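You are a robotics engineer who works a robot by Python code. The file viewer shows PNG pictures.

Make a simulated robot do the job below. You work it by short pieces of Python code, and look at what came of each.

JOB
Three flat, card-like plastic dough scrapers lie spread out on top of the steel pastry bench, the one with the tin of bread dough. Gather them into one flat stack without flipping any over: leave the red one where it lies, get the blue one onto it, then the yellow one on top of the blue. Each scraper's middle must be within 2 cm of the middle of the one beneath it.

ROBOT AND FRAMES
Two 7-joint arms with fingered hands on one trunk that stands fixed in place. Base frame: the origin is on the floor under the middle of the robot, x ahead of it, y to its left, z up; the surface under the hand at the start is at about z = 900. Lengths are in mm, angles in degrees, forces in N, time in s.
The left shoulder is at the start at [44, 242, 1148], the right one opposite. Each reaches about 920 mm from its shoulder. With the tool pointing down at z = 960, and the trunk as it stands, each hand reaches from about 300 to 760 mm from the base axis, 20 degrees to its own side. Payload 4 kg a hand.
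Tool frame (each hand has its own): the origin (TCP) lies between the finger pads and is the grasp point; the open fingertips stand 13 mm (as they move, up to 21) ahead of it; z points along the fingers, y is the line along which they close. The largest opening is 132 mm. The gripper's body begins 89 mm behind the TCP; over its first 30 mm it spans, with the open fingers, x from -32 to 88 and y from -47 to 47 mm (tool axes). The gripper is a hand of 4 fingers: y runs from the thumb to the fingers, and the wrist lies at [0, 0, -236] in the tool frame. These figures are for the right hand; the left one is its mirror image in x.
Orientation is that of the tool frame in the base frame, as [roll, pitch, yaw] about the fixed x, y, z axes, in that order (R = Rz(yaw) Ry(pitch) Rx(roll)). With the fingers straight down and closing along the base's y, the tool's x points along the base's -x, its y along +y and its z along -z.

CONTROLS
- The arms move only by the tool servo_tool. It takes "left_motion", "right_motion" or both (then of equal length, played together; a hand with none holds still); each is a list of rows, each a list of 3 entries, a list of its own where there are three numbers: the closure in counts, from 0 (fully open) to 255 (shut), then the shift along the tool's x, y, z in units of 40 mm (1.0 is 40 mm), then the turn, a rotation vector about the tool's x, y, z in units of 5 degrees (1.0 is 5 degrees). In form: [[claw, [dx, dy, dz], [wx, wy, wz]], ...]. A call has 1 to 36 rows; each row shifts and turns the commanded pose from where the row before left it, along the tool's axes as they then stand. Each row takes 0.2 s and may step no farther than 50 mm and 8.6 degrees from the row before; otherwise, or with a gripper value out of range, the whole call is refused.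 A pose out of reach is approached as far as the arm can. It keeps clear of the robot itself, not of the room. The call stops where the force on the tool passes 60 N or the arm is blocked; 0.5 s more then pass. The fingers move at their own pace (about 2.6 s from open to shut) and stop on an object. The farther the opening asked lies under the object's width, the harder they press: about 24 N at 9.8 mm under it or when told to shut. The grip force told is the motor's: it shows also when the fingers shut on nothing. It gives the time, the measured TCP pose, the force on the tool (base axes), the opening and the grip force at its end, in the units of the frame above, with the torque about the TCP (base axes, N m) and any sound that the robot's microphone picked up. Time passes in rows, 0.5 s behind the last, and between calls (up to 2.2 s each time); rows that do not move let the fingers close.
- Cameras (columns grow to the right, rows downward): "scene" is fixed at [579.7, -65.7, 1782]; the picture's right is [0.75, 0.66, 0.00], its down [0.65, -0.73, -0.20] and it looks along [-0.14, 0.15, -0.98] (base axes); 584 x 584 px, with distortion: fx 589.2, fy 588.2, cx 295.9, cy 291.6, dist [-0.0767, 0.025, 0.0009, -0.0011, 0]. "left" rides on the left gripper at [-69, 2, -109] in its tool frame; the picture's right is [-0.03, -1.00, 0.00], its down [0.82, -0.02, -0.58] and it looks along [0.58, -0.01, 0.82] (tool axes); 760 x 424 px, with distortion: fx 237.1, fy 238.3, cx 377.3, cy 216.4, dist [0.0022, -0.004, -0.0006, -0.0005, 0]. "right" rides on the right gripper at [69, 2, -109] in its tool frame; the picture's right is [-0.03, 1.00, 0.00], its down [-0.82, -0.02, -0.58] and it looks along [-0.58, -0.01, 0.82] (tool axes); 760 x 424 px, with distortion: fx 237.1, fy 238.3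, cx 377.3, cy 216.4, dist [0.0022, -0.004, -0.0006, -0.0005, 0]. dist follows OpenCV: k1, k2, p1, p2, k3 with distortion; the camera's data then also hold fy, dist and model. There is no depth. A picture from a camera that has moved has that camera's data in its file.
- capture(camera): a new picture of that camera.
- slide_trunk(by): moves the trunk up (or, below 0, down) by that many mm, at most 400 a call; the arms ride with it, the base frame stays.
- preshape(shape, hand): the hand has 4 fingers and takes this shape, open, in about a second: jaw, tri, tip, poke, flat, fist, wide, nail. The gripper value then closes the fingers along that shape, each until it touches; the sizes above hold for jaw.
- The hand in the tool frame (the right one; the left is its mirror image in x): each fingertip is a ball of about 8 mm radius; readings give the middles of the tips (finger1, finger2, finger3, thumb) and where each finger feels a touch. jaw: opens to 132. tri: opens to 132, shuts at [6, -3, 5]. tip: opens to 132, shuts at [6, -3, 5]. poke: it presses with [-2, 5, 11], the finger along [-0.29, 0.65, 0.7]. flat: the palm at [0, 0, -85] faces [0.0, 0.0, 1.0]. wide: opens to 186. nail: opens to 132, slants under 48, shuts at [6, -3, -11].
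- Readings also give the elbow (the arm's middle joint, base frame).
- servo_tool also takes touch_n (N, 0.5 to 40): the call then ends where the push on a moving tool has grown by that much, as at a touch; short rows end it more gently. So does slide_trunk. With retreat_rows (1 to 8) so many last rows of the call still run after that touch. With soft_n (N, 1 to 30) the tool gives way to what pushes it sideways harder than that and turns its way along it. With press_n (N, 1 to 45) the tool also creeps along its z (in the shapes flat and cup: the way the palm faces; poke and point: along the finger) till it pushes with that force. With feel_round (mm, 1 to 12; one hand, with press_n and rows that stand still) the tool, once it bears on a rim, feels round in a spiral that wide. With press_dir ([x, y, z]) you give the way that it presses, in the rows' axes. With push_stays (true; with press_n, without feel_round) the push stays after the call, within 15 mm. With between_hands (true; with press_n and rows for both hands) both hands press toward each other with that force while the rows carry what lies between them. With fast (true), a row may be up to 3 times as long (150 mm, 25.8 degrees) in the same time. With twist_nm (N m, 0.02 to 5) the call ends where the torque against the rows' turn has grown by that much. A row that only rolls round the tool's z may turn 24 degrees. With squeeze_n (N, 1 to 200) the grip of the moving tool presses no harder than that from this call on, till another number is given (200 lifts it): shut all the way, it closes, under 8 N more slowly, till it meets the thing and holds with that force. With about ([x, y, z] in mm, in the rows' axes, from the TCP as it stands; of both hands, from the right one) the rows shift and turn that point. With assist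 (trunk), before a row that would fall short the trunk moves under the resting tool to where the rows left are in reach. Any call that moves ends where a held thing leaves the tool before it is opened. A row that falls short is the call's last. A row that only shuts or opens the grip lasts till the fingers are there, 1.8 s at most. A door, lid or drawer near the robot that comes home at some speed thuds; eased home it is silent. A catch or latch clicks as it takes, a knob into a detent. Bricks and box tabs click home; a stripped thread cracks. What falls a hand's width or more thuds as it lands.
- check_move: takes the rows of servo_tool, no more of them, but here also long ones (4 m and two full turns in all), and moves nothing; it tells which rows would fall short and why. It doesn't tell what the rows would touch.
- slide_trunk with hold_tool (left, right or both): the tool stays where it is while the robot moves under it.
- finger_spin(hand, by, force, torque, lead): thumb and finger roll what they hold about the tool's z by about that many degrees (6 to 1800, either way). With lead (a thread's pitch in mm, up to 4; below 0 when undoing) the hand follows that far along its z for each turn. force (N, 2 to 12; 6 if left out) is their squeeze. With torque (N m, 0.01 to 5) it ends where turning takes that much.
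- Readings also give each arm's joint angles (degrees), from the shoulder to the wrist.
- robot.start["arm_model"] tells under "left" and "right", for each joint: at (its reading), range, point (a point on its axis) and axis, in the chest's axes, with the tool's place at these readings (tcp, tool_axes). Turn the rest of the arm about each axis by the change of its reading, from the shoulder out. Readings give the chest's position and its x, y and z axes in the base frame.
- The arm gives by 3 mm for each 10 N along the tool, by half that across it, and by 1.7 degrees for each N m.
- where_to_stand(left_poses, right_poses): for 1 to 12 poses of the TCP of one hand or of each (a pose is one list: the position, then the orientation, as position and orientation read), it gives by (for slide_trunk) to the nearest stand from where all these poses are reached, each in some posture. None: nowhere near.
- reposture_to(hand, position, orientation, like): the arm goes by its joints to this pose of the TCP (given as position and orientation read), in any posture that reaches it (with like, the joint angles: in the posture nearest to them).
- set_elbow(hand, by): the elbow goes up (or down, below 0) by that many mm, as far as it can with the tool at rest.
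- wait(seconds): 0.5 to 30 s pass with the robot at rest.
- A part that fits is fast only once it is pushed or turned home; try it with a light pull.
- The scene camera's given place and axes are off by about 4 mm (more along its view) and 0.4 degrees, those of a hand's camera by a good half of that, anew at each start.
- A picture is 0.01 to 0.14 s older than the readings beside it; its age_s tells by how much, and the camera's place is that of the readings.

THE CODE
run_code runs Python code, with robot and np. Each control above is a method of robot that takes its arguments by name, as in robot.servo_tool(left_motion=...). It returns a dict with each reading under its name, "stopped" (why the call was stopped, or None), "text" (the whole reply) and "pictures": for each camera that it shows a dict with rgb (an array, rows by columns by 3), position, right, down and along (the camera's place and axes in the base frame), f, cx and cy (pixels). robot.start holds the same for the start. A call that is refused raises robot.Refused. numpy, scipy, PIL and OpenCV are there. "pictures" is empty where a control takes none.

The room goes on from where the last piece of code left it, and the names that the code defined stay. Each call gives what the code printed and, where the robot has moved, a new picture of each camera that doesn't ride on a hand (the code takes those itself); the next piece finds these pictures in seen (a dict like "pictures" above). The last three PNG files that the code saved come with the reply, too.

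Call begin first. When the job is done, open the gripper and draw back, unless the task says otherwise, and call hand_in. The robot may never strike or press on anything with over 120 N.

Request:
begin()

```text
The code runs in /workdir/runs/start0.
clock: 0.0
left_position: [593.6, 258.0, 1168.6]
left_orientation: [-180.0, 0.0, 180.0]
left_force: [-0.3, -0.6, 0.3]
left_wrist_torque: [0.0, 0.01, 0.01]
left_finger_gap: 132.2
left_grip_force: 0.1
left_shape: jaw
left_fingertips: [[-18.9, 74.6, 4.9], [17.9, 73.8, 4.8], [17.4, -73.9, 4.7], [-18.2, -74.0, 5.2]]
left_joint angles: [115.9, 32.4, -81.1, 65.1, -81.7, 115.2, -54.0]
left_elbow: [336.6, 406.8, 1263.3]
right_position: [495.4, -223.4, 1103.2]
right_orientation: [179.9, -0.1, 180.0]
right_force: [-0.2, 0.1, 0.1]
right_wrist_torque: [-0.03, 0.0, 0.0]
right_finger_gap: 131.9
right_grip_force: 0.0
right_shape: jaw
right_fingertips: [[18.5, 73.8, 5.3], [-17.6, 74.2, 4.9], [-17.9, -73.4, 4.8], [18.5, -73.6, 4.8]]
right_joint angles: [103.4, 42.4, -68.9, 98.3, 100.7, -115.2, -30.6]
right_elbow: [320.0, -462.1, 1197.3]
trunk travel left (down, up): [-375.0, 380.0]
chest position: [24.0, -0.2, 1148.1]
chest axes: [[0.9957, 0.0, -0.0923], [0.0, 1.0, 0.0], [0.0923, 0.0, 0.9957]]
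at 0 s; pictures: scene
```

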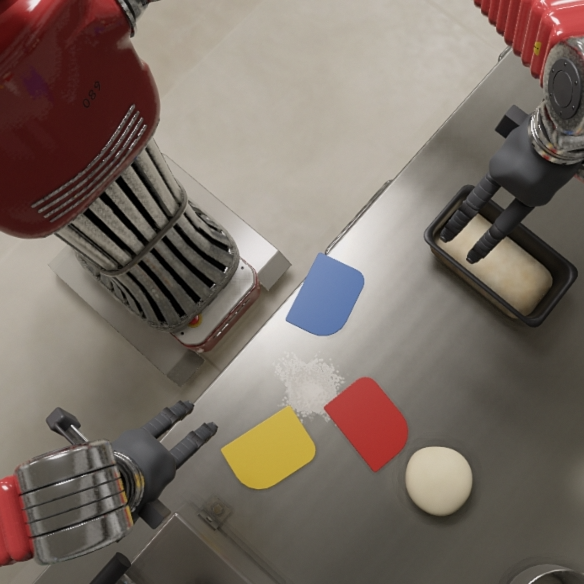

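```python
import cv2, json
from PIL import Image
print(robot.start.keys())
s=robot.start['pictures']['scene']
print({k:v for k,v in s.items() if k!='rgb'})
def save(p,name,scale=1,crop=None):
    im=Image.fromarray(p['rgb'])
    if crop: im=im.crop(crop)
    if scale!=1: im=im.resize((int(im.width*scale),int(im.height*scale)),Image.LANCZOS)
    im.save(name)
save(s,'scene.png',3,(190,220,490,530))
L=robot.capture(camera='left'); R=robot.capture(camera='right')
print(L.keys()); print(L['text'])
save(L['pictures']['left'],'left.png',1.5); save(R['pictures']['right'],'right.png',1.5)
print(robot.start['arm_model'])
```

```text
dict_keys(['stopped', 'text', 'clock', 'left_position', 'left_orientation', 'left_force', 'left_wrist_torque', 'left_finger_gap', 'left_grip_force', 'left_shape', 'left_fingertips', 'left_joint angles', 'left_elbow', 'right_position', 'right_orientation', 'right_force', 'right_wrist_torque', 'right_finger_gap', 'right_grip_force', 'right_shape', 'right_fingertips', 'right_joint angles', 'right_elbow', 'trunk travel left (down, up)', 'chest position', 'chest axes', 'pictures', 'arm_model'])
{'position': array([ 579.7,  -65.7, 1782. ]), 'right': array([0.7489, 0.6627, 0.    ]), 'down': array([ 0.6488, -0.7331, -0.2039]), 'along': array([-0.1351,  0.1527, -0.979 ]), 'f': 589.2, 'cx': 295.9, 'cy': 291.6, 'fy': 588.2, 'dist': array([-0.0767,  0.025 ,  0.0009, -0.0011,  0.    ]), 'model': 'radial', 'age_s': 0.064}
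dict_keys(['stopped', 'text', 'taken', 'pictures'])
taken
{'left': {'at': [115.9, 32.36, -81.1, 65.14, -81.66, 115.21, -53.96], 'range': [[-66.0, 170.0], [-23.0, 147.0], [-147.0, 147.0], [2.0, 144.0], [-164.0, 164.0], [-115.0, 115.0], [-172.0, 172.0]], 'point': [[18.7, 170.4, 1.4], [18.7, 242.4, 1.4], [99.2, 299.2, 40.6], [299.8, 405.9, 143.6], [387.8, 376.1, 200.5], [540.8, 258.0, 309.6], [545.8, 258.0, 254.8]], 'axis': [[0.0, -1.0, 0.0], [-0.4377, 0.0, 0.8991], [-0.7595, -0.5352, -0.3697], [0.5069, -0.1307, -0.8521], [-0.6893, 0.5322, -0.4916], [0.5858, 0.8087, 0.0541], [-0.0922, 0.0001, 0.9957]], 'slides': [False, False, False, False, False, False, False], 'tcp': [562.6, 258.0, 74.3], 'tool_axes': [[-0.9957, -0.0001, -0.0922], [0.0, 1.0, -0.0001], [0.0922, -0.0001, -0.9957]]}, 'right': {'at': [103.35, 42.43, -68.88, 98.32, 100.66, -115.21, -30.62], 'range': [[-66.0, 170.0], [-23.0, 147.0], [-147.0, 147.0], [2.0, 144.0], [-164.0, 164.0], [-115.0, 115.0], [-172.0, 172.0]], 'point': [[18.7, -170.4, 1.4], [18.7, -242.4, 1.4], [94.8, -314.0, 19.6], [288.8, -459.7, 77.3], [356.9, -395.9, 133.4], [449.9, -223.0, 237.0], [455.0, -223.1, 182.2]], 'axis': [[0.0, -1.0, 0.0], [0.2319, 0.0, -0.9727], [0.7179, -0.6747, 0.1712], [-0.4529, -0.266, 0.851], [0.4192, 0.7789, 0.4665], [0.8571, -0.509, 0.0796], [0.0924, -0.0002, -0.9957]], 'slides': [False, False, False, False, False, False, False], 'tcp': [471.8, -223.1, 1.7], 'tool_axes': [[-0.9957, -0.0004, -0.0924], [-0.0003, 1.0, -0.0002], [0.0924, -0.0002, -0.9957]]}}
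at 0 s; pictures: scene.png, left.png, right.png
```

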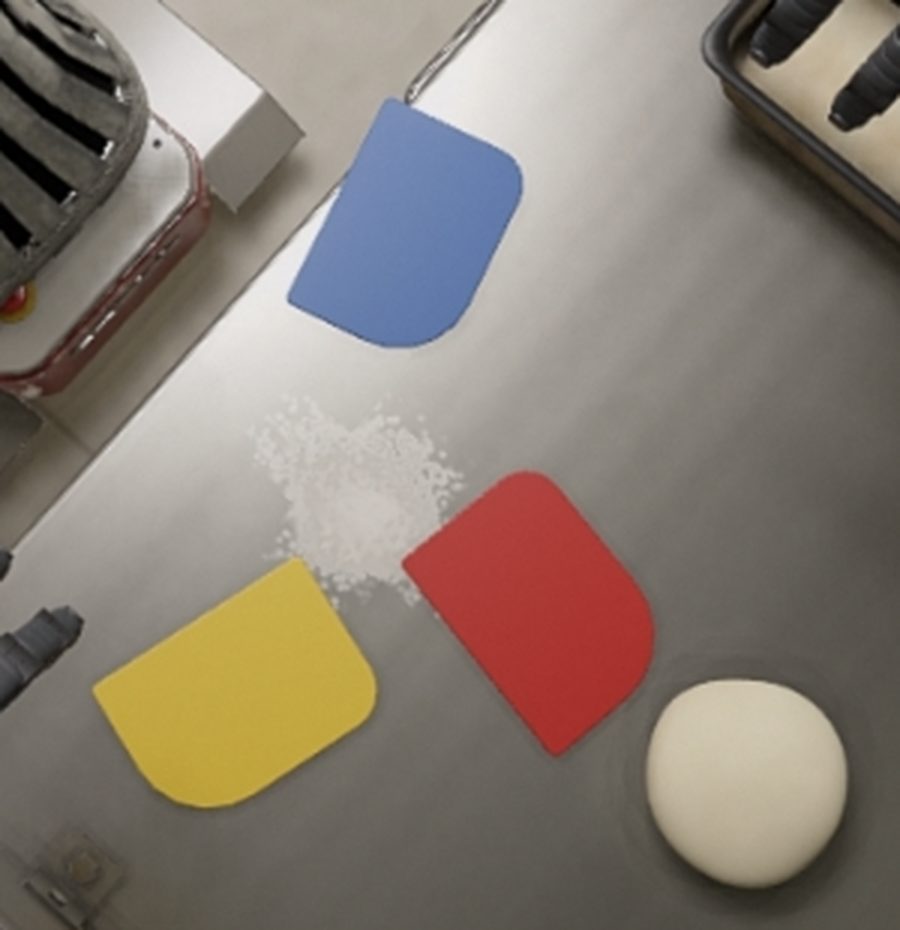

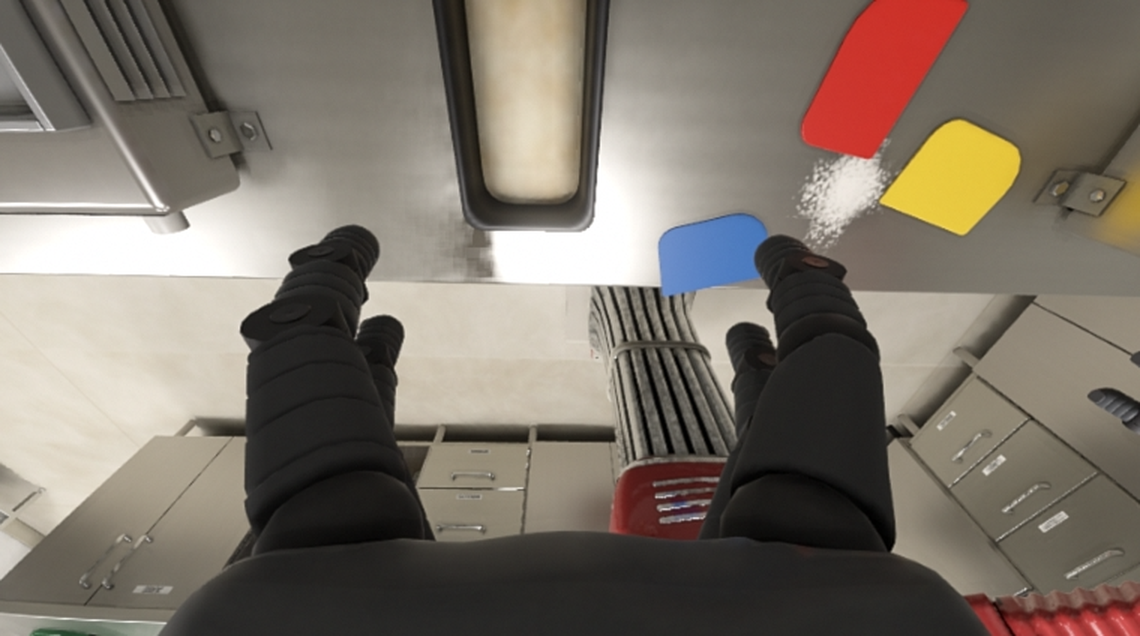

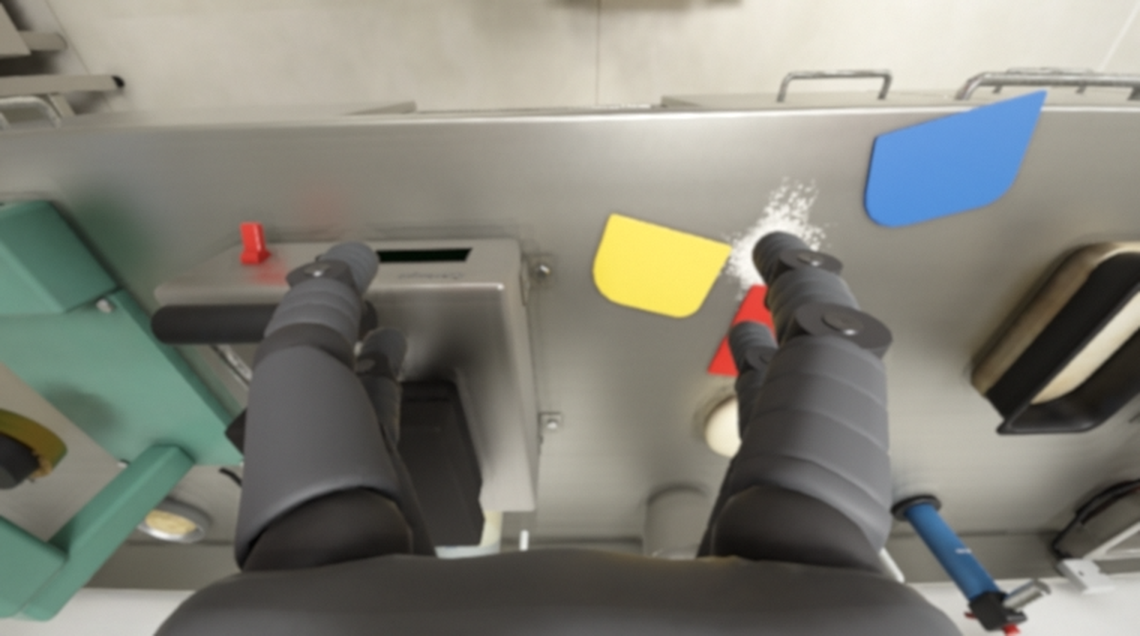

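```python
from scipy.spatial.transform import Rotation as Rot
def rays(p,uv):
    uv=np.array(uv,float).reshape(-1,1,2)
    K=np.array([[p['f'],0,p['cx']],[0,p.get('fy',p['f']),p['cy']],[0,0,1]])
    n=cv2.undistortPoints(uv,K,np.array(p['dist'],float)).reshape(-1,2)
    return n[:,:1]*p['right']+n[:,1:]*p['down']+p['along']
def bp(p,uv,z=900):
    d=rays(p,uv); t=(z-p['position'][2])/d[:,2]
    return p['position']+d*t[:,None]
def proj(p,P):
    P=np.array(P,float).reshape(-1,3)-p['position']
    c=np.c_[P@p['right'],P@p['down'],P@p['along']]
    K=np.array([[p['f'],0,p['cx']],[0,p.get('fy',p['f']),p['cy']],[0,0,1]])
    uv,_=cv2.projectPoints(c,np.zeros(3),np.zeros(3),K,np.array(p['dist'],float))
    return uv.reshape(-1,2)
def ortho(p,name=None,z=900,x=(330,800),y=(-400,300),res=0.7,grid=50):
    # picture: up=+x, left=+y
    xs=np.arange(x[1],x[0],-res); ys=np.arange(y[1],y[0],-res)
    X,Y=np.meshgrid(xs,ys,indexing='ij')
    P=np.c_[X.ravel(),Y.ravel(),np.full(X.size,z)]
    uv=proj(p,P).astype(np.float32)
    uv[(P-p['position'])@p['along']<=1]=-10
    uv=uv.reshape(X.shape+(2,))
    im=cv2.remap(p['rgb'],uv[...,0],uv[...,1],cv2.INTER_CUBIC)
    out=im.copy()
    if grid:
        for gx in np.arange(np.ceil(x[0]/grid)*grid,x[1],grid):
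            r=int((x[1]-gx)/res); out[r:r+1,::3]=(0,255,0); cv2.putText(out,str(int(gx)),(2,r-2),0,0.4,(0,255,0),1)
        for gy in np.arange(np.ceil(y[0]/grid)*grid,y[1],grid):
            c=int((y[1]-gy)/res); out[::3,c:c+1]=(0,255,0); cv2.putText(out,str(int(gy)),(c+2,12),0,0.4,(0,255,0),1)
    if name: Image.fromarray(out).save(name)
    return im,xs,ys
def mask(im,col):
    h=cv2.cvtColor(im,cv2.COLOR_RGB2HSV).astype(int)
    H,S,V=h[...,0],h[...,1],h[...,2]
    if col=='red': m=((H<8)|(H>170))&(S>120)&(V>90)
    if col=='blue': m=(H>98)&(H<120)&(S>70)&(V>90)
    if col=='yellow': m=(H>19)&(H<34)&(S>120)&(V>120)
    return m.astype(np.uint8)
def find(p,col,z=901,x=(330,800),y=(-350,250)):
    im,xs,ys=ortho(p,None,z,x,y,0.7)
    m=mask(im,col); m=cv2.morphologyEx(m,cv2.MORPH_OPEN,np.ones((3,3)))
    cs,_=cv2.findContours(m,cv2.RETR_EXTERNAL,cv2.CHAIN_APPROX_NONE)
    if not cs: return None
    c=max(cs,key=cv2.contourArea); M=cv2.moments(c)
    pts=np.c_[xs[c[:,0,1]],ys[c[:,0,0]]].astype(np.float32)
    r=cv2.minAreaRect(pts)
    return dict(cen=np.array([xs[0]-0.7*M['m01']/M['m00'],ys[0]-0.7*M['m10']/M['m00']]).round(1),area=round(M['m00']*.49),rc=np.round(r[0],1),size=np.round(r[1],1),ang=round(r[2],1),box=cv2.boxPoints(r).round(1),pts=pts)
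def rep(p,cols=('red','blue','yellow'),**k):
    o={}
    for c in cols:
        f=find(p,c,**k); o[c]=f
        print(c,None if f is None else {a:(b.tolist() if hasattr(b,'tolist') else b) for a,b in f.items() if a not in('pts','box')}, None if f is None else np.round(f['box'].astype(float),1).tolist())
    return o
s0=s; l0=L['pictures']['left']; r0=R['pictures']['right']
for p,n in((s0,'os.png'),(l0,'ol.png'),(r0,'or.png')):
    ortho(p,n); rep(p); print()
```

```text
red {'cen': [668.0, -2.8], 'area': 9585, 'rc': [669.5, -1.5], 'size': [85.6, 119.9], 'ang': 79.9} [[602.9, -33.1], [721.0, -54.2], [736.0, 30.1], [618.0, 51.2]]
blue {'cen': [497.5, 97.0], 'area': 9242, 'rc': [499.0, 96.0], 'size': [83.6, 118.8], 'ang': 15.3} [[443.0, 142.3], [474.4, 27.6], [555.1, 49.7], [523.7, 164.4]]
yellow {'cen': [586.8, -129.9], 'area': 9499, 'rc': [587.8, -131.6], 'size': [120.4, 84.4], 'ang': 74.0} [[530.6, -177.8], [611.7, -201.1], [645.0, -85.5], [563.9, -62.1]]

red {'cen': [662.4, -9.1], 'area': 9376, 'rc': [666.1, -8.1], 'size': [87.2, 120.2], 'ang': 79.5} [[599.0, -40.0], [717.3, -61.9], [733.1, 23.9], [614.9, 45.8]]
blue {'cen': [496.3, 92.8], 'area': 9030, 'rc': [497.5, 90.2], 'size': [85.7, 119.5], 'ang': 15.4} [[440.3, 136.3], [472.1, 21.2], [554.7, 44.0], [522.9, 159.1]]
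yellow {'cen': [583.3, -135.0], 'area': 9855, 'rc': [584.5, -136.4], 'size': [123.1, 86.1], 'ang': 73.9} [[526.0, -183.6], [608.7, -207.5], [643.0, -89.3], [560.2, -65.3]]

red {'cen': [632.5, -33.1], 'area': 1270, 'rc': [631.4, -25.3], 'size': [49.3, 50.6], 'ang': 81.1} [[602.6, -45.7], [652.6, -53.5], [660.2, -4.8], [610.2, 3.0]]
blue {'cen': [499.6, 85.9], 'area': 9635, 'rc': [501.2, 85.1], 'size': [85.8, 120.5], 'ang': 14.8} [[444.3, 132.4], [475.1, 15.9], [558.0, 37.8], [527.2, 154.3]]
yellow {'cen': [587.4, -140.3], 'area': 9393, 'rc': [588.3, -141.9], 'size': [120.1, 84.1], 'ang': 73.4} [[530.9, -187.5], [611.5, -211.4], [645.8, -96.3], [565.1, -72.3]]
at 0 s; pictures: os.png, ol.png, or.png
```

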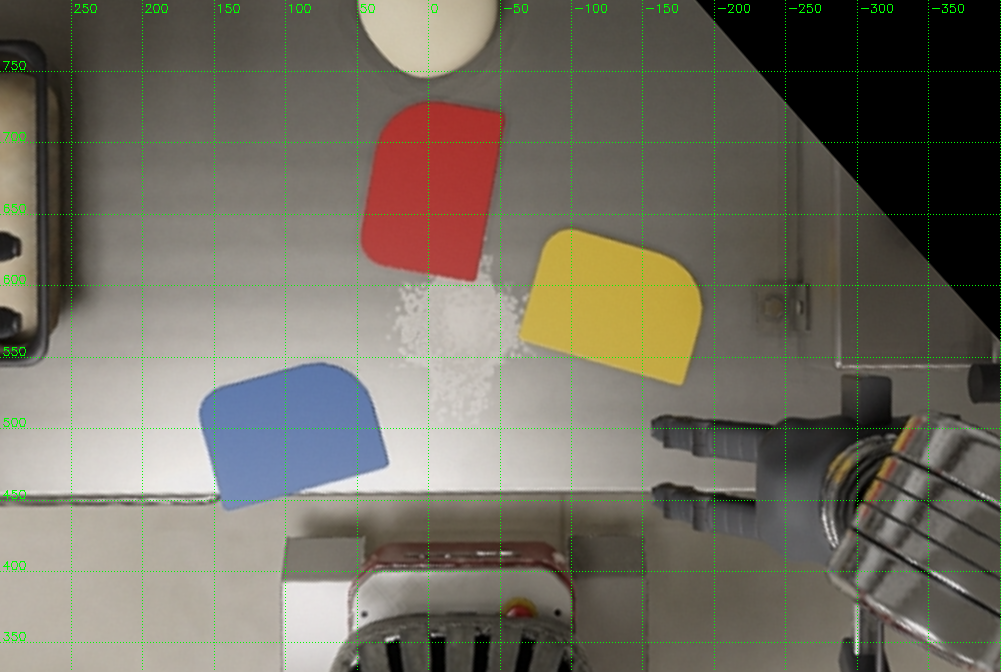

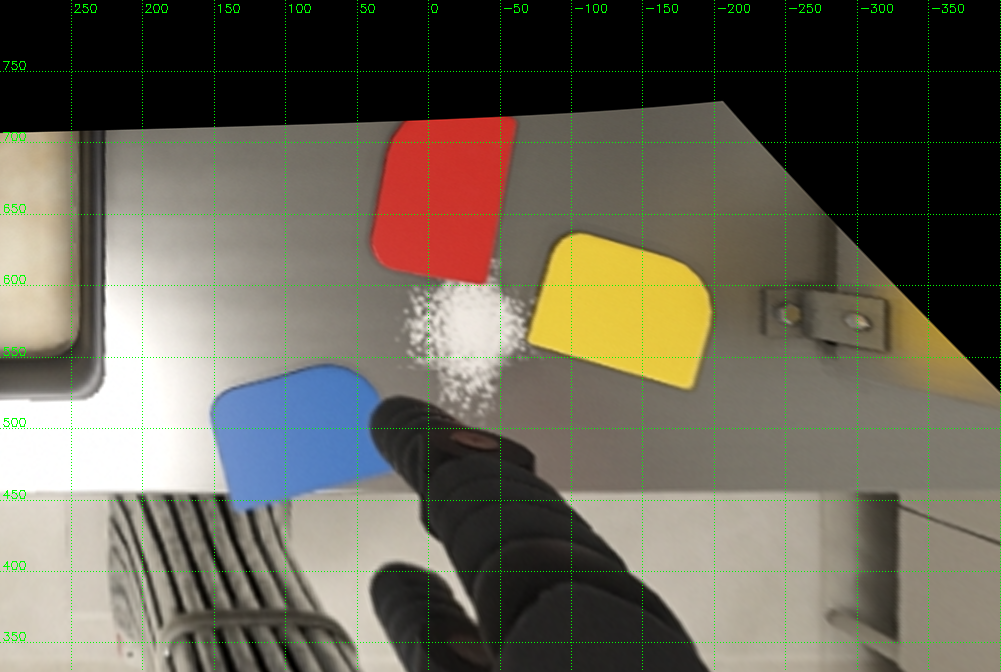

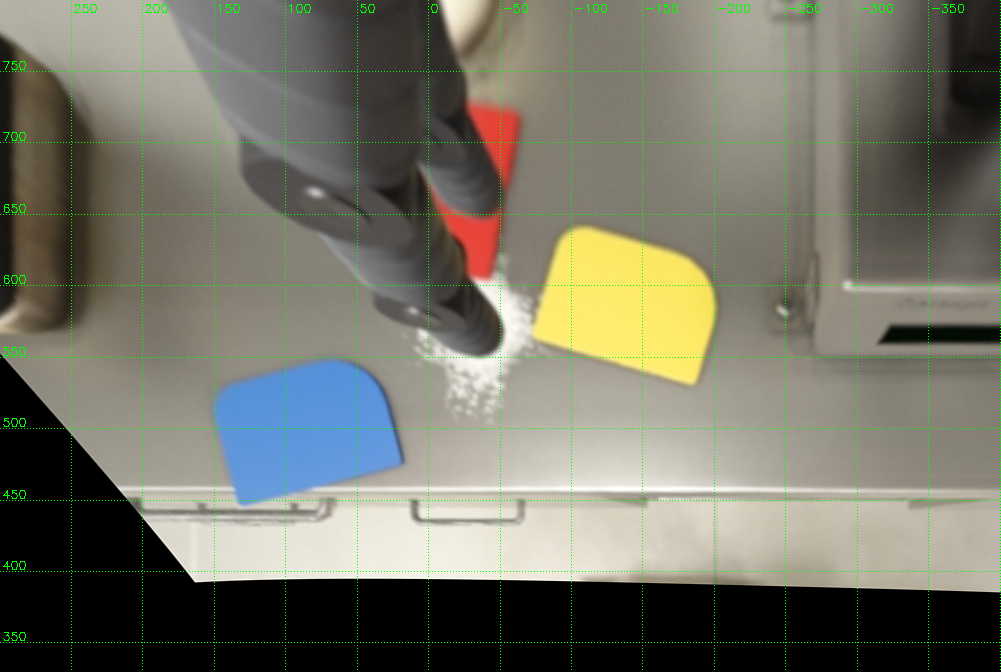

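```python
def RM(o): return Rot.from_euler('xyz',o,degrees=True).as_matrix()
def EU(M): return Rot.from_matrix(M).as_euler('xyz',degrees=True)
def side(h,t,up=1):
    h,t=np.radians([h,t]); z=np.array([np.cos(h)*np.cos(t),np.sin(h)*np.cos(t),-np.sin(t)])
    y=up*np.array([np.cos(h)*np.sin(t),np.sin(h)*np.sin(t),np.cos(t)])
    return np.c_[np.cross(y,z),y,z]
def down(yaw): return Rot.from_euler('z',yaw,degrees=True).as_matrix()@np.diag([-1.,1,-1])
def P6(p,M): return [float(v) for v in list(p)+list(EU(M))]
for hand,y,sg in(('left',100,-1),('right',-140,1)):
  for up in(1,-1):
    for h in (0,20,40):
      for t in (0,15):
        r=robot.where_to_stand(**{hand+'_poses':[P6([438,y,902],side(sg*h,t,up))]})
        print(hand,up,sg*h,t,r['text'][:150])
```

```text
left 1 0 0 by: 0.0
left 1 0 15 by: 0.0
left 1 -20 0 by: 0.0
left 1 -20 15 by: 100.0
left 1 -40 0 by: 0.0
left 1 -40 15 by: 0.0
left -1 0 0 by: 0.0
left -1 0 15 by: 0.0
left -1 -20 0 by: 0.0
left -1 -20 15 by: 100.0
left -1 -40 0 by: 0.0
left -1 -40 15 by: 0.0
right 1 0 0 by: 0.0
right 1 0 15 by: 100.0
right 1 20 0 by: 0.0
right 1 20 15 by: 100.0
right 1 40 0 by: 0.0
right 1 40 15 by: 0.0
right -1 0 0 by: 0.0
right -1 0 15 by: 100.0
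right -1 20 0 by: 0.0
right -1 20 15 by: 100.0
right -1 40 0 by: 0.0
right -1 40 15 by: 0.0
at 0 s; pictures: scene
```

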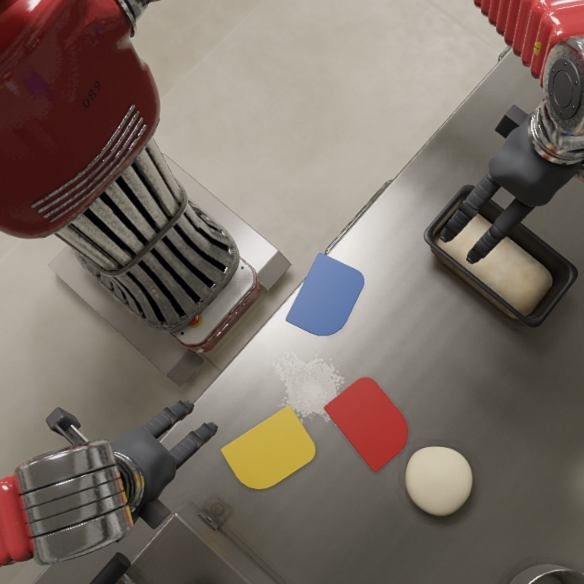

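```python
st=dict(robot.start)
grip={'left':0,'right':0}
def upd(r):
    for k,v in r.items():
        if k.startswith(('left_','right_','chest','trunk')): st[k]=v
    return r
def pose(h): return np.array(st[h+'_position'],float),RM(st[h+'_orientation'])
def mkrows(p0,M0,p1,M1,c,step=30,astep=6,n=None):
    p1=np.array(p1,float); rv=Rot.from_matrix(M0.T@M1).as_rotvec()
    if n is None: n=max(1,int(np.ceil(np.linalg.norm(p1-p0)/step)),int(np.ceil(np.degrees(np.linalg.norm(rv))/astep)))
    rows=[];M=M0
    for i in range(n):
        rows.append([int(c),(M.T@(p1-p0)/n/40).tolist(),(np.degrees(rv)/n/5).tolist()])
        M=M@Rot.from_rotvec(rv/n).as_matrix()
    return rows
def path(h,wps,c=None,step=30,astep=6):
    p,M=pose(h); rows=[]; c=grip[h] if c is None else c
    for q,N in wps:
        q=p if q is None else np.array(q,float); N=M if N is None else N
        rows+=mkrows(p,M,q,N,c,step,astep); p,M=q,N
    return rows
def show(r,h):
    print(h,'stop:',r.get('stopped'),'| pos',st[h+'_position'],'ori',st[h+'_orientation'],'F',st[h+'_force'],'gap',st[h+'_finger_gap'],'gF',st[h+'_grip_force'],'q',st[h+'_joint angles'],'elb',st[h+'_elbow'],{k:v for k,v in r.items() if any(w in k for w in('sound','touch','short','heard'))})
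def go(h,p=None,M=None,c=None,step=30,astep=6,wps=None,hold=0,**k):
    if c is not None: grip[h]=c
    rows=path(h,wps or [(p,M)],None,step,astep)+[[int(grip[h]),[0,0,0],[0,0,0]]]*hold
    for i in range(0,len(rows),36):
        r=upd(robot.servo_tool(**{h+'_motion':rows[i:i+36]},**k))
        if r['stopped']: break
    show(r,h); return r
def chk(h,p=None,M=None,wps=None,step=45,astep=8):
    r=robot.check_move(**{h+'_motion':path(h,wps or [(p,M)],None,step,astep)}); print(r['text']); return r
def still(h,c=None,n=1,**k):
    if c is not None: grip[h]=c
    r=upd(robot.servo_tool(**{h+'_motion':[[int(grip[h]),[0,0,0],[0,0,0]]]*n},**k)); show(r,h); return r
def cap(c): return robot.capture(camera=c)['pictures'][c]
chk('left',wps=[([560,130,1120],None),([560,110,1010],None)])
r=go('left',wps=[([560,130,1120],down(0)),([580,100,1010],None)])
print(r['text'])
l1=cap('left'); save(l1,'left.png',1.5); ortho(l1,'ol.png'); rep(l1);
```

```text
every row is in reach
left fingertips at the last pose, as now bent (base frame): [[576.0, 184.0, 1006.0], [540.0, 184.0, 1006.0], [540.0, 36.0, 1006.0], [576.0, 36.0, 1006.0]]
left stop: None | pos [577.6, 102.2, 1010.0] ori [-180.0, 0.0, 180.0] F [-0.2, -0.8, 0.1] gap 132.2 gF 0.1 q [112.2, 23.3, -99.7, 80.1, -74.2, 90.0, -34.5] elb [369.7, 353.3, 1242.3] {}
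clock: 2.9
left_position: [577.6, 102.2, 1010.0]
left_orientation: [-180.0, 0.0, 180.0]
left_force: [-0.2, -0.8, 0.1]
left_wrist_torque: [-0.01, 0.01, -0.02]
left_finger_gap: 132.2
left_grip_force: 0.1
left_shape: jaw
left_fingertips: [[-18.9, 74.6, 4.9], [17.9, 73.8, 4.8], [17.4, -73.9, 4.7], [-18.2, -74.0, 5.2]]
left_joint angles: [112.2, 23.3, -99.7, 80.1, -74.2, 90.0, -34.5]
left_elbow: [369.7, 353.3, 1242.3]
right_position: [495.3, -223.5, 1103.3]
right_orientation: [179.9, -0.1, 180.0]
right_force: [-0.2, 0.6, -0.2]
right_wrist_torque: [0.02, 0.01, 0.01]
right_finger_gap: 131.9
right_grip_force: 0.0
right_shape: jaw
right_fingertips: [[18.5, 73.8, 5.3], [-17.6, 74.2, 4.9], [-17.9, -73.4, 4.8], [18.5, -73.6, 4.8]]
right_joint angles: [103.5, 42.4, -68.8, 98.2, 100.8, -115.3, -30.6]
right_elbow: [320.0, -462.1, 1197.3]
left joints allow a turn about the tool's z of: [140.0, -220.0]
trunk travel left (down, up): [-375.0, 380.0]
chest position: [23.7, 0.2, 1147.4]
chest axes: [[0.9957, 0.0, -0.0929], [0.0, 1.0, 0.0], [0.0929, 0.0, 0.9957]]
red {'cen': [641.1, -7.6], 'area': 5892, 'rc': [644.8, -5.9], 'size': [86.2, 79.8], 'ang': 80.1} [[598.1, -41.5], [676.7, -55.2], [691.4, 29.7], [612.8, 43.4]]
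blue {'cen': [490.4, 80.2], 'area': 7595, 'rc': [495.1, 87.9], 'size': [84.4, 118.6], 'ang': 15.9} [[438.2, 133.3], [470.8, 19.3], [552.0, 42.5], [519.4, 156.5]]
yellow {'cen': [581.4, -136.8], 'area': 9794, 'rc': [582.5, -138.4], 'size': [122.4, 85.7], 'ang': 73.7} [[524.2, -185.1], [606.5, -209.2], [640.8, -91.7], [558.6, -67.7]]
at 3 s; pictures: scene, left.png, ol.png
```

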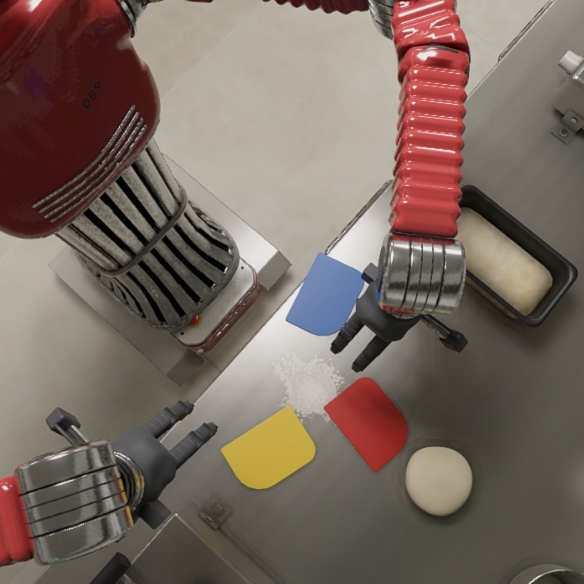

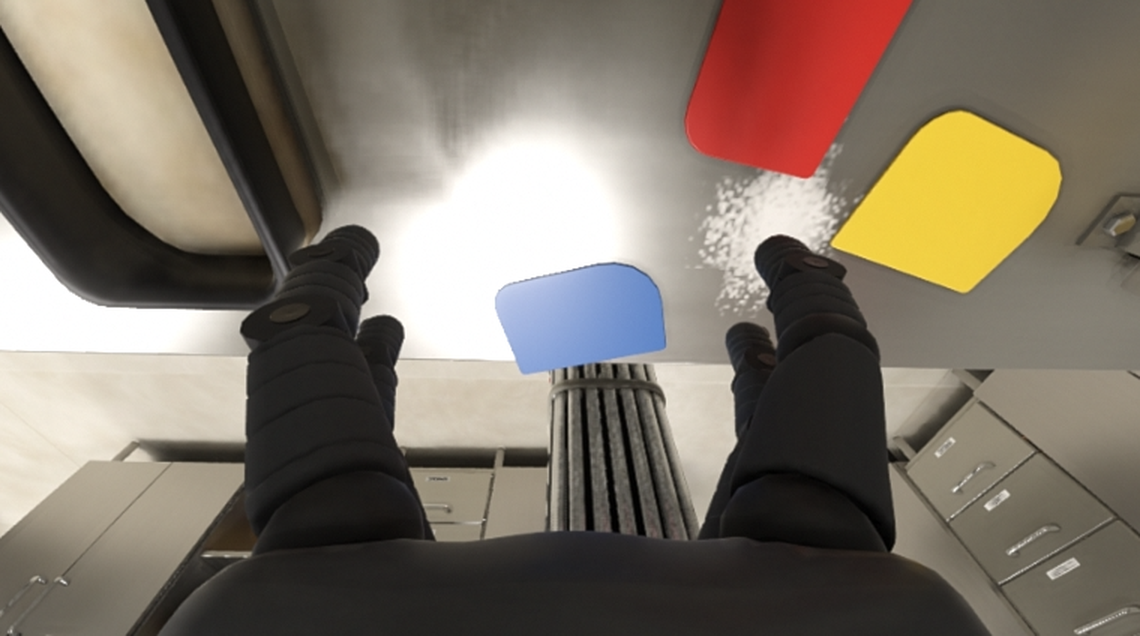

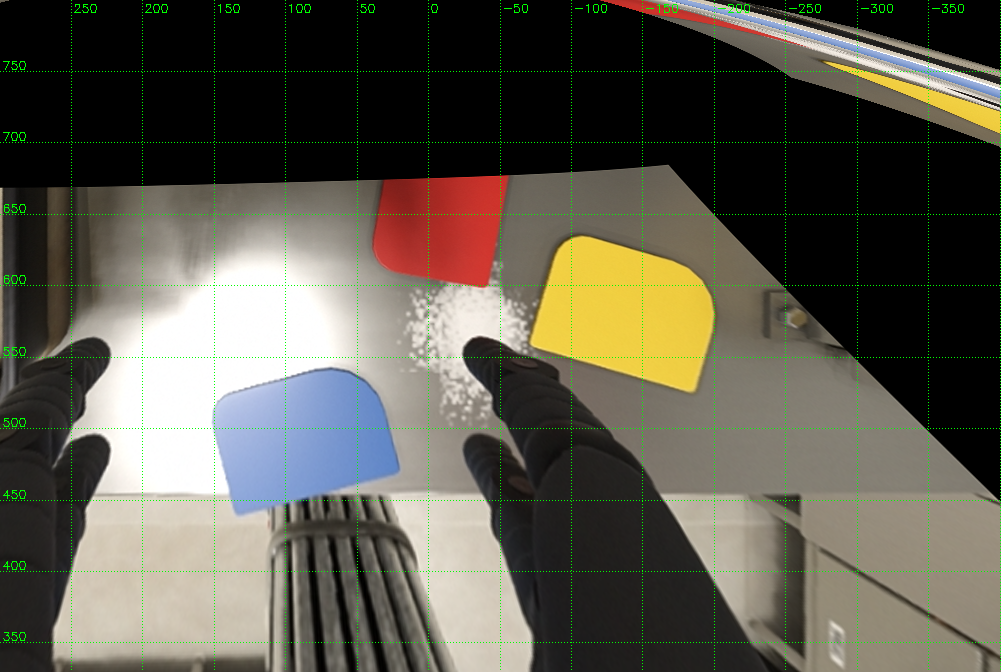

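```python
def tips(h):
    p,M=pose(h); return (np.array(st[h+'_fingertips'])@M.T+p).round(1)
still('left',c=215,n=3)
go('left',[590,110,935],down(0))
print(st['left_fingertips'])
r=go('left',[590,110,905],down(0),step=2,touch_n=1.5)
print(r['text']); print(tips('left'))
r=upd(robot.wait(seconds=1)); show(r,'left')
l1=cap('left'); save(l1,'left.png',1.5); r1=cap('right'); save(r1,'right.png',3,(480,0,760,250))
```

```text
left stop: None | pos [577.6, 102.2, 1009.8] ori [-180.0, 0.0, 180.0] F [-1.1, 0.6, -0.6] gap 19.8 gF 0.0 q [112.2, 23.3, -99.7, 80.1, -74.1, 90.0, -34.5] elb [369.7, 353.3, 1242.3] {}
left stop: None | pos [591.0, 109.1, 934.5] ori [-180.0, -0.1, 180.0] F [0.0, -0.6, 0.1] gap 19.8 gF 0.0 q [105.6, 23.2, -103.0, 79.0, -78.7, 83.4, -36.1] elb [376.1, 353.3, 1205.9] {}
[[-18.7, 18.6, 5.2], [17.9, 18.7, 5.0], [18.0, -18.2, 4.8], [-17.8, -17.8, 6.3]]
left stop: stopped in row 13 (left hand): the force on the tool changed by as much as was asked; the commanded pose now lies on the row's line, as far along as the tool got | pos [588.9, 108.0, 915.5] ori [-180.0, 0.0, 180.0] F [-0.5, -0.1, 0.4] gap 19.8 gF 0.1 q [104.0, 23.5, -103.6, 80.0, -80.1, 81.7, -35.2] elb [378.2, 354.4, 1193.9] {}
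clock: 9.8
left_position: [588.9, 108.0, 915.5]
left_orientation: [-180.0, 0.0, 180.0]
left_force: [-0.5, -0.1, 0.4]
left_wrist_torque: [0.01, -0.02, 0.02]
left_finger_gap: 19.8
left_grip_force: 0.1
left_shape: jaw
left_fingertips: [[-18.7, 18.6, 5.2], [17.9, 18.7, 5.0], [18.0, -18.2, 4.8], [-17.8, -17.8, 6.3]]
left_joint angles: [104.0, 23.5, -103.6, 80.0, -80.1, 81.7, -35.2]
left_elbow: [378.2, 354.4, 1193.9]
right_position: [495.3, -223.5, 1103.3]
right_orientation: [179.9, -0.1, 180.0]
right_force: [-0.7, -0.1, 0.7]
right_wrist_torque: [0.0, 0.03, 0.01]
right_finger_gap: 131.9
right_grip_force: 0.0
right_shape: jaw
right_fingertips: [[18.5, 73.8, 5.3], [-17.6, 74.2, 4.9], [-17.9, -73.4, 4.8], [18.5, -73.6, 4.8]]
right_joint angles: [103.0, 42.5, -69.0, 98.4, 100.5, -115.0, -30.7]
right_elbow: [320.0, -459.6, 1200.3]
left joints allow a turn about the tool's z of: [130.0, -210.0]
trunk travel left (down, up): [-378.0, 378.0]
chest position: [24.4, -0.0, 1151.3]
chest axes: [[0.9959, 0.0, -0.0903], [0.0, 1.0, 0.0], [0.0903, 0.0, 0.9959]]
stopped in row 13 (left hand): the force on the tool changed by as much as was asked; the commanded pose now lies on the row's line, as far along as the tool got
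[[607.6 126.6 910.3]
 [571.  126.7 910.5]
 [570.9  89.8 910.7]
 [606.7  90.2 909.2]]
left stop: None | pos [589.2, 108.2, 913.7] ori [-180.0, 0.0, 180.0] F [0.1, -0.1, 1.1] gap 21.2 gF 0.1 q [104.0, 23.6, -103.6, 80.0, -80.1, 81.6, -35.3] elb [378.2, 357.0, 1194.2] {'left_touch': [[-18.9, 16.8, 13.6], None, None, None]}
at 11 s; pictures: scene, left.png, right.png
```

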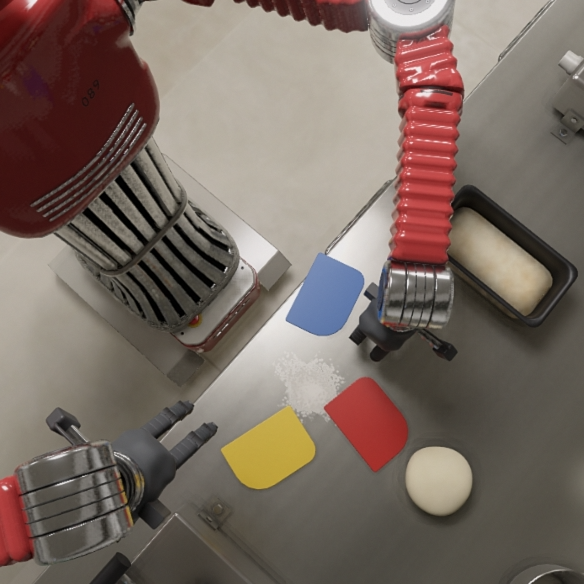

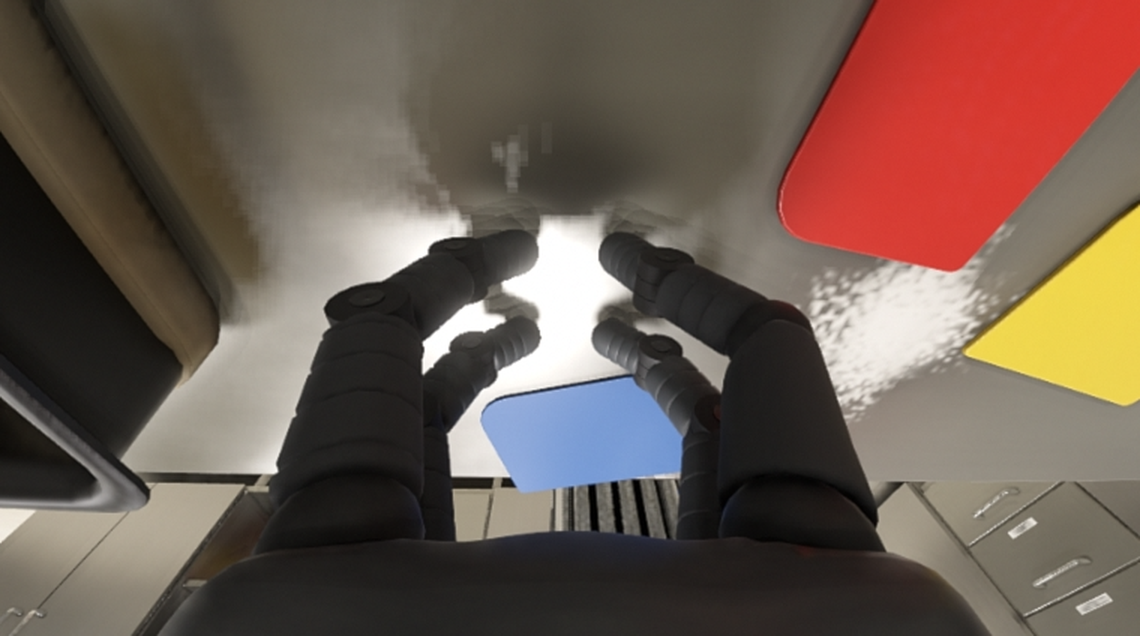

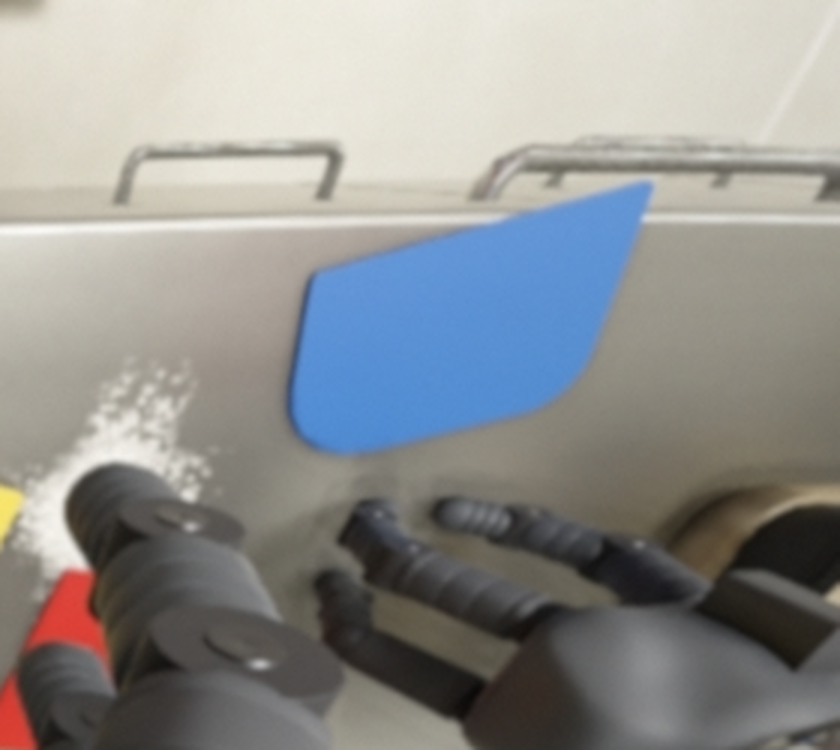

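```python
r=still('left',n=5,press_n=4); print(st['left_fingertips'],tips('left'))
go('left',[590,110,945],down(0))
l1=cap('left'); f=rep(l1,z=902); ortho(l1,'ol.png',z=902,x=(400,650),y=(-100,250),res=0.4)
```

```text
left stop: None | pos [589.2, 107.7, 913.7] ori [-180.0, 0.1, 180.0] F [0.4, 0.6, 3.8] gap 20.2 gF 0.1 q [104.0, 23.6, -103.6, 80.1, -80.2, 81.6, -35.2] elb [374.8, 356.2, 1193.4] {'left_touch': [[-18.0, 16.3, 14.3], None, None, [-17.9, -19.5, 14.0]]}
[[-18.7, 18.6, 5.2], [17.9, 18.7, 5.0], [18.0, -18.2, 4.8], [-18.7, -17.8, 4.7]] [[607.9 126.3 908.5]
 [571.3 126.4 908.7]
 [571.2  89.5 908.9]
 [607.9  89.9 909. ]]
left stop: None | pos [590.2, 111.0, 942.6] ori [-180.0, 0.0, 180.0] F [0.8, 0.5, -0.1] gap 19.7 gF 0.1 q [106.0, 24.0, -102.3, 79.8, -78.7, 84.2, -35.9] elb [375.3, 360.4, 1207.9] {}
red {'cen': [645.1, -6.6], 'area': 6166, 'rc': [649.3, -5.1], 'size': [84.5, 85.2], 'ang': 79.8} [[599.9, -39.2], [683.7, -54.2], [698.6, 28.9], [614.8, 44.0]]
blue {'cen': [491.5, 101.7], 'area': 6852, 'rc': [496.6, 96.4], 'size': [84.7, 100.6], 'ang': 15.3} [[442.5, 133.8], [469.0, 36.8], [550.6, 59.0], [524.2, 156.1]]
yellow {'cen': [579.9, -125.2], 'area': 7613, 'rc': [584.8, -134.8], 'size': [120.0, 84.2], 'ang': 73.6} [[527.5, -180.5], [608.3, -204.2], [642.1, -89.1], [561.4, -65.4]]
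at 13 s; pictures: scene, ol.png
```

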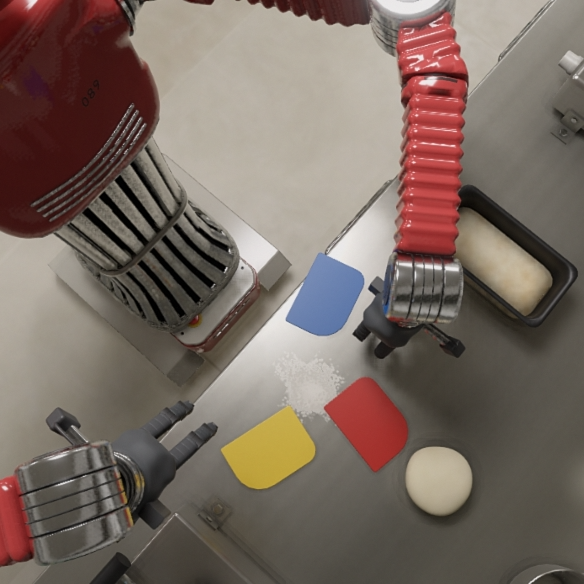

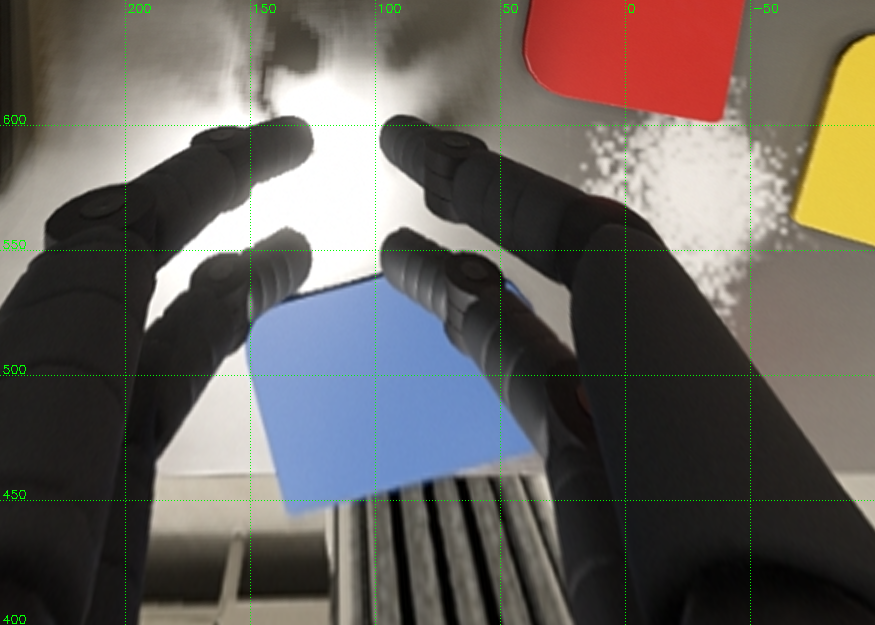

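```python
go('left',[590,110,1000],down(0))
still('left',c=250,n=2)
l1=cap('left'); print(st['left_fingertips'])
def toolplane(p,h,xt,name,res=0.3):
    P0,M=pose(h)
    ys=np.arange(110,-110,-res); zs=np.arange(30,-110,-res)
    Z,Y=np.meshgrid(zs,ys,indexing='ij')
    P=np.c_[np.full(Z.size,xt),Y.ravel(),Z.ravel()]@M.T+P0
    uv=proj(p,P).astype(np.float32).reshape(Z.shape+(2,))
    im=cv2.remap(p['rgb'],uv[...,0],uv[...,1],cv2.INTER_CUBIC)
    im=(255*(im/255.)**0.6).astype(np.uint8)
    for g in range(-100,101,20):
        c=int((110-g)/res); im[::3,c]=(0,255,0); cv2.putText(im,str(g),(c+2,12),0,0.4,(0,255,0),1)
    for g in range(-100,21,20):
        c=int((30-g)/res); im[c,::3]=(0,255,0); cv2.putText(im,str(g),(2,c-2),0,0.4,(0,255,0),1)
    Image.fromarray(im).save(name)
toolplane(l1,'left',-18,'tp.png'); save(l1,'left.png',1.5)
```

```text
left stop: None | pos [590.8, 111.5, 999.8] ori [-180.0, 0.0, 180.0] F [-0.5, -1.2, -0.3] gap 19.7 gF 0.1 q [110.2, 23.5, -99.6, 77.9, -75.8, 89.6, -36.8] elb [368.2, 355.3, 1234.6] {}
left stop: None | pos [590.5, 111.6, 1000.3] ori [-180.0, 0.0, 180.0] F [0.4, -0.6, 0.0] gap 2.2 gF 0.1 q [110.2, 23.5, -99.6, 77.9, -75.7, 89.6, -36.8] elb [368.2, 355.3, 1234.6] {}
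[[-18.2, 6.8, 3.9], [17.8, 6.1, 3.6], [18.4, -5.9, 3.9], [-17.3, -5.8, 4.3]]
at 16 s; pictures: scene, tp.png, left.png
```

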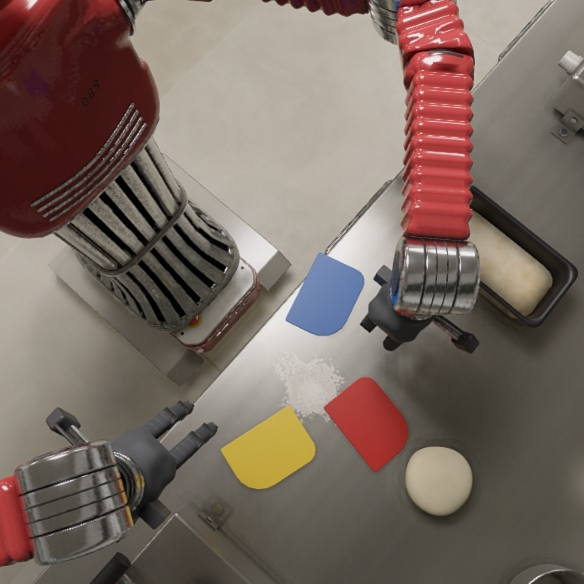

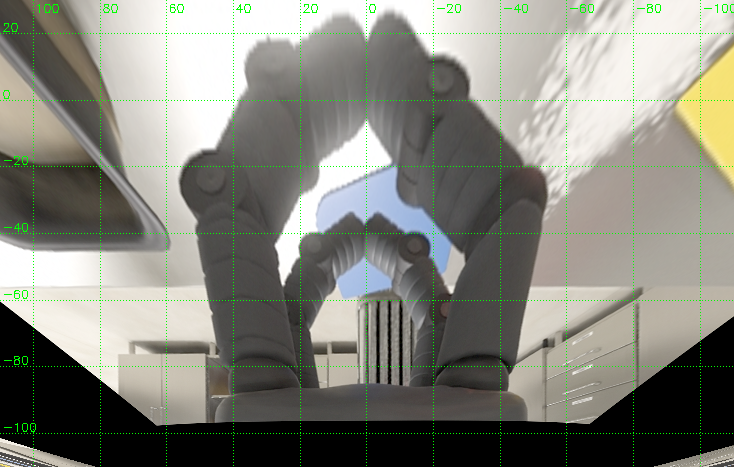

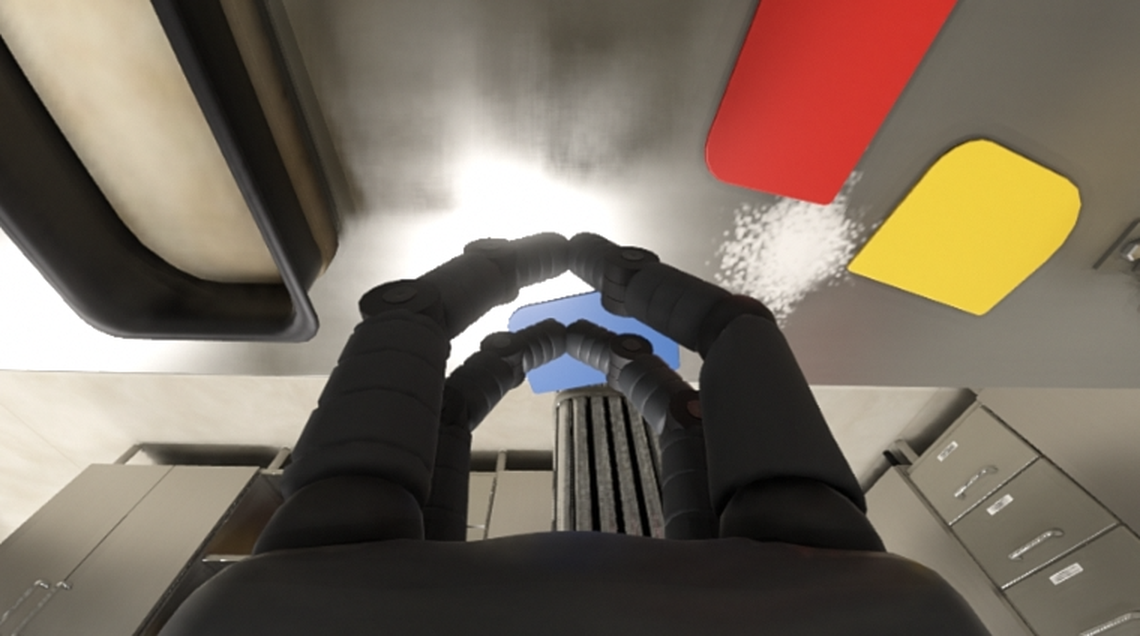

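```python
go('left',[502,74,960],down(-40),c=215)
go('left',[502,74,925],down(-40))
go('left',[502,74,910],down(-40),step=2,touch_n=2)
r=still('left',n=5,press_n=4); print(st['left_fingertips'],tips('left'))
l1=cap('left'); save(l1,'left.png',1.5)
```

```text
left stop: None | pos [499.5, 74.0, 960.2] ori [179.9, -0.1, 140.0] F [-0.4, -0.4, -0.3] gap 21.3 gF 0.1 q [107.8, 26.3, -98.6, 99.0, -79.4, 85.6, -58.6] elb [366.8, 374.5, 1216.9] {}
left stop: None | pos [503.9, 72.8, 924.1] ori [179.9, -0.1, 140.1] F [0.1, -0.2, 0.5] gap 21.3 gF 0.1 q [104.6, 25.9, -100.2, 98.7, -82.5, 82.9, -58.4] elb [373.6, 367.9, 1196.8] {}
left stop: stopped in row 7 (left hand): the force on the tool changed by as much as was asked; the commanded pose now lies on the row's line, as far along as the tool got | pos [502.0, 74.3, 916.9] ori [179.9, -0.1, 140.1] F [-0.3, 0.4, 2.1] gap 21.5 gF 0.2 q [104.0, 26.2, -100.5, 99.1, -83.2, 82.4, -58.2] elb [368.6, 369.2, 1195.3] {'left_touch': [[-19.4, 16.3, 14.5], [17.9, 17.5, 13.2], [17.9, -16.9, 13.2], [-18.0, -20.3, 13.9]]}
left stop: None | pos [501.9, 74.4, 917.1] ori [-179.8, 0.3, 140.0] F [0.5, -0.1, 3.5] gap 20.9 gF 0.0 q [103.9, 26.5, -100.3, 99.4, -83.3, 82.1, -58.2] elb [369.1, 373.1, 1196.5] {'left_touch': [[-16.1, 16.7, 13.6], [20.3, 17.0, 13.6], None, None]}
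[[-18.4, 17.3, 4.4], [17.8, 17.9, 4.4], [18.7, -18.0, 4.2], [-17.3, -18.5, 4.9]] [[527.1  75.8 912.7]
 [499.8  99.5 912.5]
 [476.   72.6 912.9]
 [503.3  49.1 912.4]]
at 22 s; pictures: scene, left.png
```

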